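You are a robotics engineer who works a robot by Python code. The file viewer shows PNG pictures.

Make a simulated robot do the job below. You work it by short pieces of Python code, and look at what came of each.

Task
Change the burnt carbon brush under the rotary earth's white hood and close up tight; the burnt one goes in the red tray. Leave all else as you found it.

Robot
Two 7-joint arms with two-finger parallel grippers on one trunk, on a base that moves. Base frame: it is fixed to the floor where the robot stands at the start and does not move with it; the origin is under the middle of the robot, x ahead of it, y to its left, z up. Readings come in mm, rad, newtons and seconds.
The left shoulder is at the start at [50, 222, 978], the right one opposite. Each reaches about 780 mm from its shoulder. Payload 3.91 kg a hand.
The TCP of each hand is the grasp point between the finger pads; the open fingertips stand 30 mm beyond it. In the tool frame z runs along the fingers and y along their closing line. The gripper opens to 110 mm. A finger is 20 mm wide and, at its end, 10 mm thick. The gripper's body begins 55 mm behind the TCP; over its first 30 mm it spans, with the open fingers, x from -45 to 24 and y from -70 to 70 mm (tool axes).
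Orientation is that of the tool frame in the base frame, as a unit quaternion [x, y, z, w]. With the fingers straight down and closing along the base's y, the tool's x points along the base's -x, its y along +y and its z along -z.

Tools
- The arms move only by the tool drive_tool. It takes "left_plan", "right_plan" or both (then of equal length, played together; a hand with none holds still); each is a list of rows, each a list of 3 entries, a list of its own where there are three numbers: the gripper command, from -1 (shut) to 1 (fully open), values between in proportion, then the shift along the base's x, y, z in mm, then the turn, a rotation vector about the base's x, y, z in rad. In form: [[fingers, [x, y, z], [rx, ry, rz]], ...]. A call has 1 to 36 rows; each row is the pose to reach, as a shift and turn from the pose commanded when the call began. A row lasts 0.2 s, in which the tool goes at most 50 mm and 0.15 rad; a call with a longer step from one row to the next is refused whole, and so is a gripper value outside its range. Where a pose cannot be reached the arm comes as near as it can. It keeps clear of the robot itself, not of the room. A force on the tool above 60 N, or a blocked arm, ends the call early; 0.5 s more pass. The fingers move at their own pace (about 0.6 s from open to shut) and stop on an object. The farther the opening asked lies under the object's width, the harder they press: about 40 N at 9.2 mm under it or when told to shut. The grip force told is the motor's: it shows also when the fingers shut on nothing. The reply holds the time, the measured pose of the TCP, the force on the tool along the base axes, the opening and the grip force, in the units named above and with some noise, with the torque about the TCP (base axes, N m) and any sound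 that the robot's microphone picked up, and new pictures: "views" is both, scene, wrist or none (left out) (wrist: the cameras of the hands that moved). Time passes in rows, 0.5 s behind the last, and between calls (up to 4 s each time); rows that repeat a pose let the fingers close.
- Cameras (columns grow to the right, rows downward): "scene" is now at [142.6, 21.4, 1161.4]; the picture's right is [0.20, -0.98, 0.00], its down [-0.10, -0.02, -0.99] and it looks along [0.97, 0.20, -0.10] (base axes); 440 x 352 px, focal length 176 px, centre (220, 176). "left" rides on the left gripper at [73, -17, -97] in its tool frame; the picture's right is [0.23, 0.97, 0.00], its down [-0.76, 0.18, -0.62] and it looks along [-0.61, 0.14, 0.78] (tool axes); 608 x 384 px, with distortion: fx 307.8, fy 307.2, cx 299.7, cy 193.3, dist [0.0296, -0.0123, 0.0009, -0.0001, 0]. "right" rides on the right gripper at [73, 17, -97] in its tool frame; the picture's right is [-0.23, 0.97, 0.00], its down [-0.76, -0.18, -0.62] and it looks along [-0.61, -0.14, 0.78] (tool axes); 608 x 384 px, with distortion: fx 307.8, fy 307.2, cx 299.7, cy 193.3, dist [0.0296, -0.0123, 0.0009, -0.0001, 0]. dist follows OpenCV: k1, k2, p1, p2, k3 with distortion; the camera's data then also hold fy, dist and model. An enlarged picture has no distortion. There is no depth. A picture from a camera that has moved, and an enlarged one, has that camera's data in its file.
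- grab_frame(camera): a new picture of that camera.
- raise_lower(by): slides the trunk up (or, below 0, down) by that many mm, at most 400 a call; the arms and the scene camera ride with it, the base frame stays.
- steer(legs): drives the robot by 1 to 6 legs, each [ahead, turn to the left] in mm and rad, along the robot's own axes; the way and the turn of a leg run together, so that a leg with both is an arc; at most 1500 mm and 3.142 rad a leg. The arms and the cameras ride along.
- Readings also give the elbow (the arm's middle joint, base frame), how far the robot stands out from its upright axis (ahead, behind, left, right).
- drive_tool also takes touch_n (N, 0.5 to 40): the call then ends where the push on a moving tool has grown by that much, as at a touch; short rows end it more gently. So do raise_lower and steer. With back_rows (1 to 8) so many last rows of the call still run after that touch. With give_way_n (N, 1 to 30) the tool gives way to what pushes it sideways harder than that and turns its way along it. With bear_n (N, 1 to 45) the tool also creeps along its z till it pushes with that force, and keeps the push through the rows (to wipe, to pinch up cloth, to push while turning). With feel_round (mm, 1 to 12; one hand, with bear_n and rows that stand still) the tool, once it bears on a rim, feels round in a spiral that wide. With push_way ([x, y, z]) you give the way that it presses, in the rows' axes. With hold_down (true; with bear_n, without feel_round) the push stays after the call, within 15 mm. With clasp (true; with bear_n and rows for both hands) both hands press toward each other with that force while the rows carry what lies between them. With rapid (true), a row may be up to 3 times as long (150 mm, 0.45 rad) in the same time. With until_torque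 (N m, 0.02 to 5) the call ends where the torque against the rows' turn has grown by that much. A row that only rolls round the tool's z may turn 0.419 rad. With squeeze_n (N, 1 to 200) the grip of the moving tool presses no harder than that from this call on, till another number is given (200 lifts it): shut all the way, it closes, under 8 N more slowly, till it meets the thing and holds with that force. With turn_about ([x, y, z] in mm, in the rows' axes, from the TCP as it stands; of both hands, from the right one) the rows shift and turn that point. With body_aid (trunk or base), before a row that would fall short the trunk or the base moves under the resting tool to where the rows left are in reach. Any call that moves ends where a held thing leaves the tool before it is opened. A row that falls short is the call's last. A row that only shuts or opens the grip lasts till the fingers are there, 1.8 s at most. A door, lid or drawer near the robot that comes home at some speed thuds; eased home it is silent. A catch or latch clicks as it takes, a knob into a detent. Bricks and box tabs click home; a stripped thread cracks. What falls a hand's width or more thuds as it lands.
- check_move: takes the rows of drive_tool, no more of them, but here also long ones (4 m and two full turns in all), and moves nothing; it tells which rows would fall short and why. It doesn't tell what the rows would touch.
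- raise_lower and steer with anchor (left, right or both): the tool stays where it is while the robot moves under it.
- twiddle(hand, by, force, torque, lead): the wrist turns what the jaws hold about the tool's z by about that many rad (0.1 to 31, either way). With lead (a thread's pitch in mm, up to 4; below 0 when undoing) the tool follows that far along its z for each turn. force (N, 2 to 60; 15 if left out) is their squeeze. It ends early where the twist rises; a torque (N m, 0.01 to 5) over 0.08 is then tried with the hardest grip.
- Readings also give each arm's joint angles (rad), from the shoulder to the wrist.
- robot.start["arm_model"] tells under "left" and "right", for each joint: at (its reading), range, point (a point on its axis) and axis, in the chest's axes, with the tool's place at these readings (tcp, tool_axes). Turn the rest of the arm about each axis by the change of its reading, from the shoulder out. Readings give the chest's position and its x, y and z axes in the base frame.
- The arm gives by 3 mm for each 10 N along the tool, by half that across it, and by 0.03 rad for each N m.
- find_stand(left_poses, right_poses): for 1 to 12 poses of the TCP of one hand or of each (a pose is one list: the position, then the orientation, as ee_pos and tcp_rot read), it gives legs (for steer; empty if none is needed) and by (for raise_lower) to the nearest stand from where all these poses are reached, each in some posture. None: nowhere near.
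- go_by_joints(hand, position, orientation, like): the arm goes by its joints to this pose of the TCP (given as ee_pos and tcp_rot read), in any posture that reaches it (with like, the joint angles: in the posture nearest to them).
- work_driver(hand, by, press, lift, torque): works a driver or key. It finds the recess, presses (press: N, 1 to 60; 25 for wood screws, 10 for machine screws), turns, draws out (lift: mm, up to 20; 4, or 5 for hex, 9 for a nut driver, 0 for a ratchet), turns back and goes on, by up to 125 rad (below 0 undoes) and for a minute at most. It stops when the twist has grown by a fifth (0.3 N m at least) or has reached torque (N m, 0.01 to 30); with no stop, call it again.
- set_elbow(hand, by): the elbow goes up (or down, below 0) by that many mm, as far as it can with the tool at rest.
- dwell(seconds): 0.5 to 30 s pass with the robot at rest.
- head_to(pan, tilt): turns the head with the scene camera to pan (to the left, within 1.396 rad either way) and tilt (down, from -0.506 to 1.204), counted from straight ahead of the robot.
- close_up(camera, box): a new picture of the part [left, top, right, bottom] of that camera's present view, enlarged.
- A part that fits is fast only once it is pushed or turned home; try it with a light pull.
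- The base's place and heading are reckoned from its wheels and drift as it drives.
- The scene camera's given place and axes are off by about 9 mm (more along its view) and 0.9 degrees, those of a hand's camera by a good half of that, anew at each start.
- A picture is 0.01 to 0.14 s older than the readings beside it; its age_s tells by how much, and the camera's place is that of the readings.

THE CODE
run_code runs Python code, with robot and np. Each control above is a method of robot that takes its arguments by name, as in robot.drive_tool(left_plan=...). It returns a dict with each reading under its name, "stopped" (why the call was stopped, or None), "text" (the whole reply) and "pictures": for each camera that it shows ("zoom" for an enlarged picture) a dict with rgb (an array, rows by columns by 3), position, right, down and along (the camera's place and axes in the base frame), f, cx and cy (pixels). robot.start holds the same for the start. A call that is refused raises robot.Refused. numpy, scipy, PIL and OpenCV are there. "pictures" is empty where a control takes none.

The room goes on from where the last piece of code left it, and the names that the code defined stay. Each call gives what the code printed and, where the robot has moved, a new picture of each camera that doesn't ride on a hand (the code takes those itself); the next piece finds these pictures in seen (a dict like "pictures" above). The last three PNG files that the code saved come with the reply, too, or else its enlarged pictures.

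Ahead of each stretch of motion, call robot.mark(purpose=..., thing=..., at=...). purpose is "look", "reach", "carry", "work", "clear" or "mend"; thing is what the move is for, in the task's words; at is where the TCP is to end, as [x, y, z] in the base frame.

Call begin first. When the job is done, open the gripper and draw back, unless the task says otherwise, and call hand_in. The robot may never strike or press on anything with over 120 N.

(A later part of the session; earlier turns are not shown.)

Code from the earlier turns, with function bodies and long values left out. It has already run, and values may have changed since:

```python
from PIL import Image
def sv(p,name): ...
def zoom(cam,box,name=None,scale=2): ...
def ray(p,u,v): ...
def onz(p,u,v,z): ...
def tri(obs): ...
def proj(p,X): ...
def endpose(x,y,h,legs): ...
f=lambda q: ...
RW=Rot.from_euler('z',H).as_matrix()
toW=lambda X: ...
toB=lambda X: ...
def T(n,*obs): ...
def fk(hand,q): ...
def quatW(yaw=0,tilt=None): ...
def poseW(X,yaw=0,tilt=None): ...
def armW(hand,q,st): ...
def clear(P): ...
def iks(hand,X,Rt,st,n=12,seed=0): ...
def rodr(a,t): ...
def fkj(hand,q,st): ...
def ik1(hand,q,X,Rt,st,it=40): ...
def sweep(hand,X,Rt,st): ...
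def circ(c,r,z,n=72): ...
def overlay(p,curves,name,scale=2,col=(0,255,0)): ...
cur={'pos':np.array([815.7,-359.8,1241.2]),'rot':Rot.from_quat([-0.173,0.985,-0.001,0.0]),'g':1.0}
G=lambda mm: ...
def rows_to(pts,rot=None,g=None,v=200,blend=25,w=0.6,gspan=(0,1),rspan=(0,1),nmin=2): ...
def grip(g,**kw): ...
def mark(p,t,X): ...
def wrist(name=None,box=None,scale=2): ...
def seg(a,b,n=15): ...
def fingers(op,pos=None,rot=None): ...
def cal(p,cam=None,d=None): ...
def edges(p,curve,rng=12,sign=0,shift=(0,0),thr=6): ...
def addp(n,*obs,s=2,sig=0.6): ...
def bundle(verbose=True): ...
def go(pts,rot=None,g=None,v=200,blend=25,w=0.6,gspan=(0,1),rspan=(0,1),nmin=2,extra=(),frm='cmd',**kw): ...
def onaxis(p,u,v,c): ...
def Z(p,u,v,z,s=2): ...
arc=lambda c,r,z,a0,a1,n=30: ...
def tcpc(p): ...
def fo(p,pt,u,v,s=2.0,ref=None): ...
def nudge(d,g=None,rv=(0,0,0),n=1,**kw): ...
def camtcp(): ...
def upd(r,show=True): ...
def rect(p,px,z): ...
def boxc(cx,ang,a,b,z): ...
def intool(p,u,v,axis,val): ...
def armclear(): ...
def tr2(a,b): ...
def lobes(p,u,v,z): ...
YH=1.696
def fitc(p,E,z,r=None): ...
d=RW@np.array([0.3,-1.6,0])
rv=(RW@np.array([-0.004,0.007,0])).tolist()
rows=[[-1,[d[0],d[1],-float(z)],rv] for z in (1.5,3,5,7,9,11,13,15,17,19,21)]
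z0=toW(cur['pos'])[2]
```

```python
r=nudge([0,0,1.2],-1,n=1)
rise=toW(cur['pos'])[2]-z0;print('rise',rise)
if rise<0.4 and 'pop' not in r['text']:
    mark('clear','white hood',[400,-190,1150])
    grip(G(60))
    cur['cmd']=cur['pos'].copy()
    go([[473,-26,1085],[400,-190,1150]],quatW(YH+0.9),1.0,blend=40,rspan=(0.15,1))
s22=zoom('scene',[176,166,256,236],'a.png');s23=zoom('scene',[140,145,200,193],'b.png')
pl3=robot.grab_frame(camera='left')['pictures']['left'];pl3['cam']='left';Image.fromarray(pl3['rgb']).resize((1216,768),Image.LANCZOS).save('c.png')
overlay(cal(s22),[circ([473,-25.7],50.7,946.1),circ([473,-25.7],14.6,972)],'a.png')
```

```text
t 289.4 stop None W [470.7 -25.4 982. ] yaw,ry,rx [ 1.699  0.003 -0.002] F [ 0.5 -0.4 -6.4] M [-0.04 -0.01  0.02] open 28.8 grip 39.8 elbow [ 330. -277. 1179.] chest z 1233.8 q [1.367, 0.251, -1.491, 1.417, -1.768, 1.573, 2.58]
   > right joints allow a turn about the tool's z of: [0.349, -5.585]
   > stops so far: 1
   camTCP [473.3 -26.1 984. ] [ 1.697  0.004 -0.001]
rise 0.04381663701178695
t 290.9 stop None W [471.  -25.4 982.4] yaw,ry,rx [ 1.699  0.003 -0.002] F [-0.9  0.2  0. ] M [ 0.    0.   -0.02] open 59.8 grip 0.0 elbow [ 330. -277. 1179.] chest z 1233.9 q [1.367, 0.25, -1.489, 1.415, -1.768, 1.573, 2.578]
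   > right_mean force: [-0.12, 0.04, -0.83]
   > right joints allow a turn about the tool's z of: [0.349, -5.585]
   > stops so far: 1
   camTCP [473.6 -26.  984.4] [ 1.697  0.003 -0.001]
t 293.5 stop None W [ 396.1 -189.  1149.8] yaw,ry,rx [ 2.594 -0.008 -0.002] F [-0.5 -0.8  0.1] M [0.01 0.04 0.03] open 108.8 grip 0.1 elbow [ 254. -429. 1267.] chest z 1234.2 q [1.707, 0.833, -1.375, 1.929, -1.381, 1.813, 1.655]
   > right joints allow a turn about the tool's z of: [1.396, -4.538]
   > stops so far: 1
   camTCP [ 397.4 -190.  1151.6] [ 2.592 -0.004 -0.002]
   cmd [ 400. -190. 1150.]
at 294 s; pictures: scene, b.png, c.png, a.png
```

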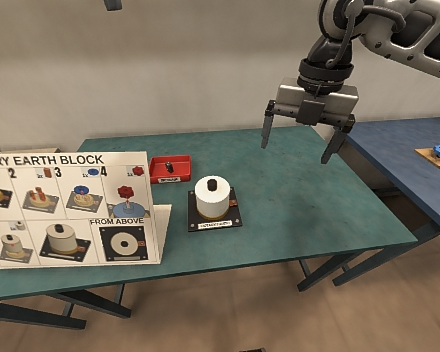

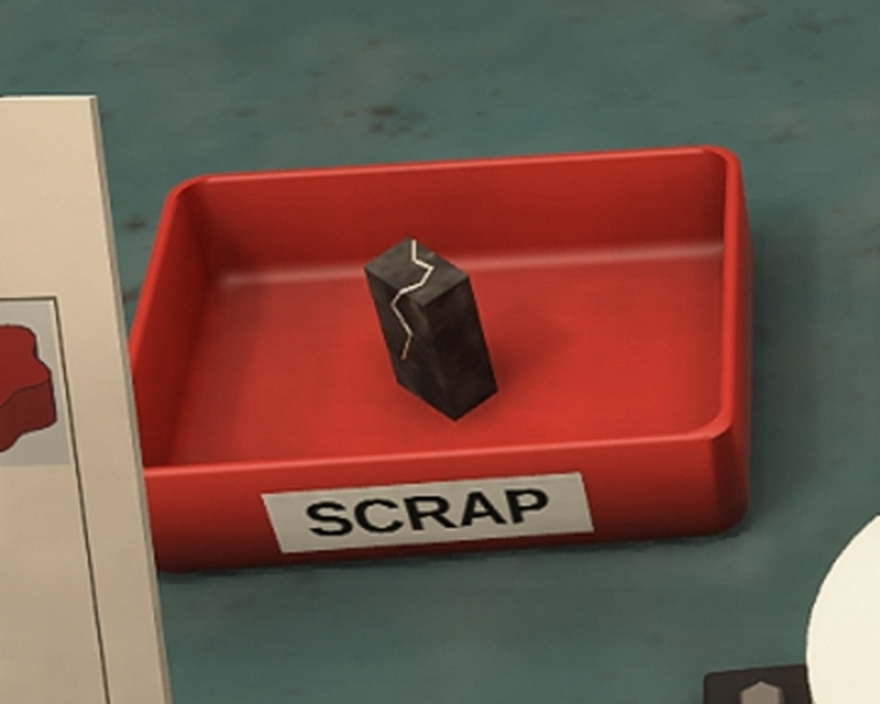

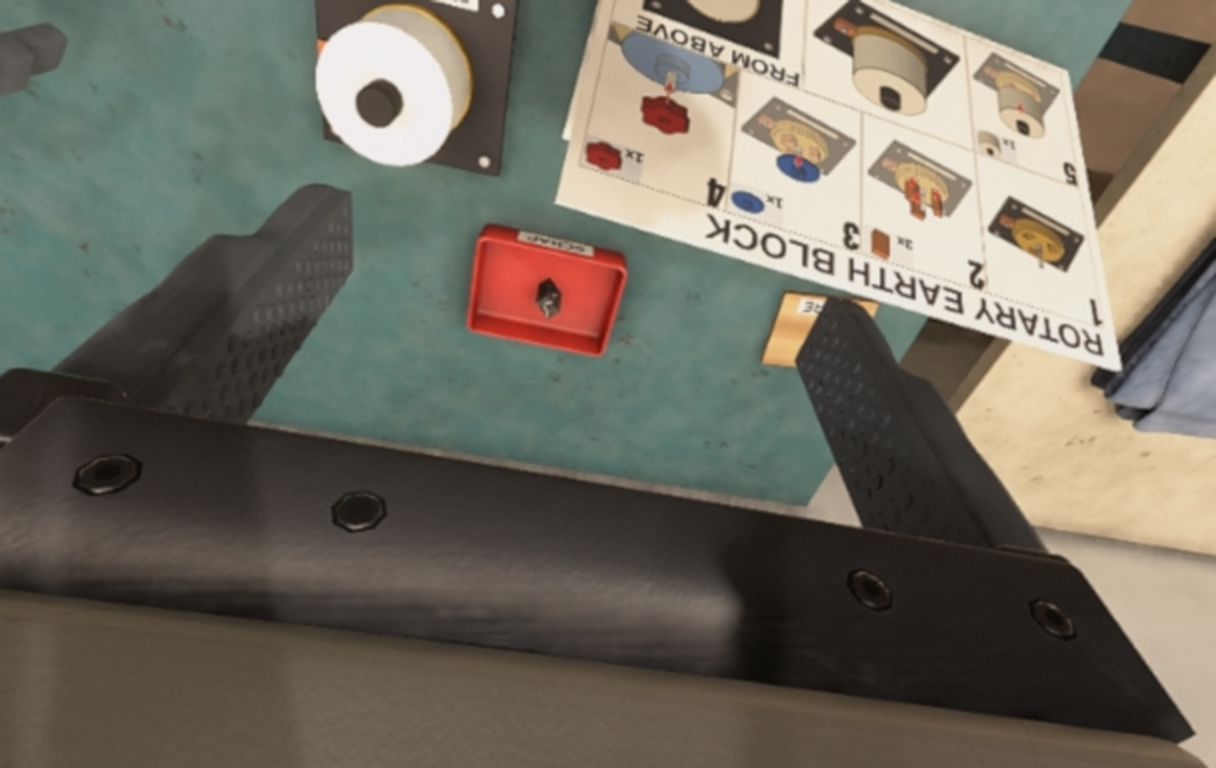

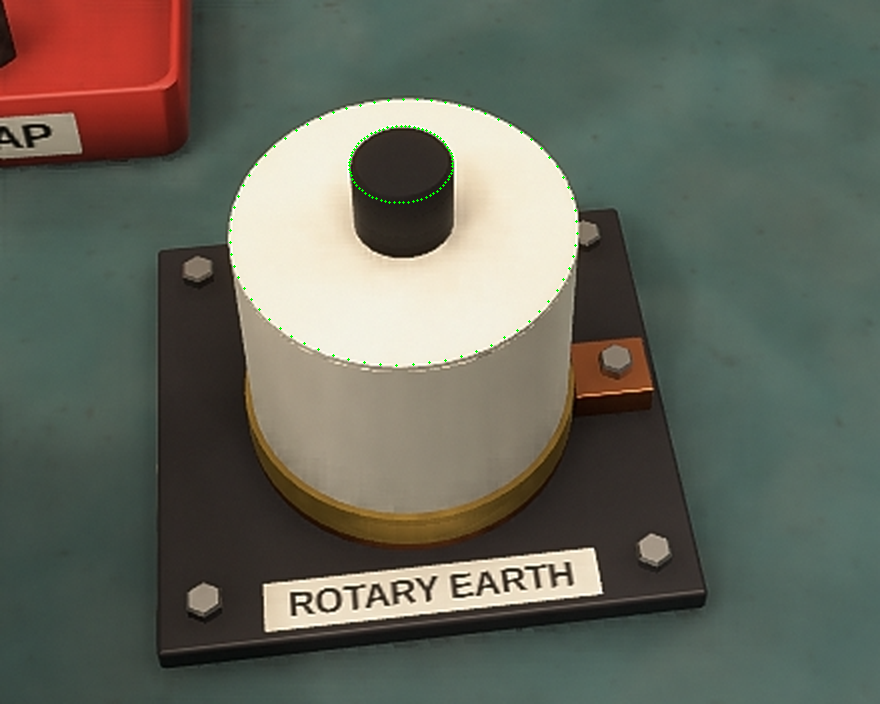

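Request:
hand_in()

```text
Handed in.
```

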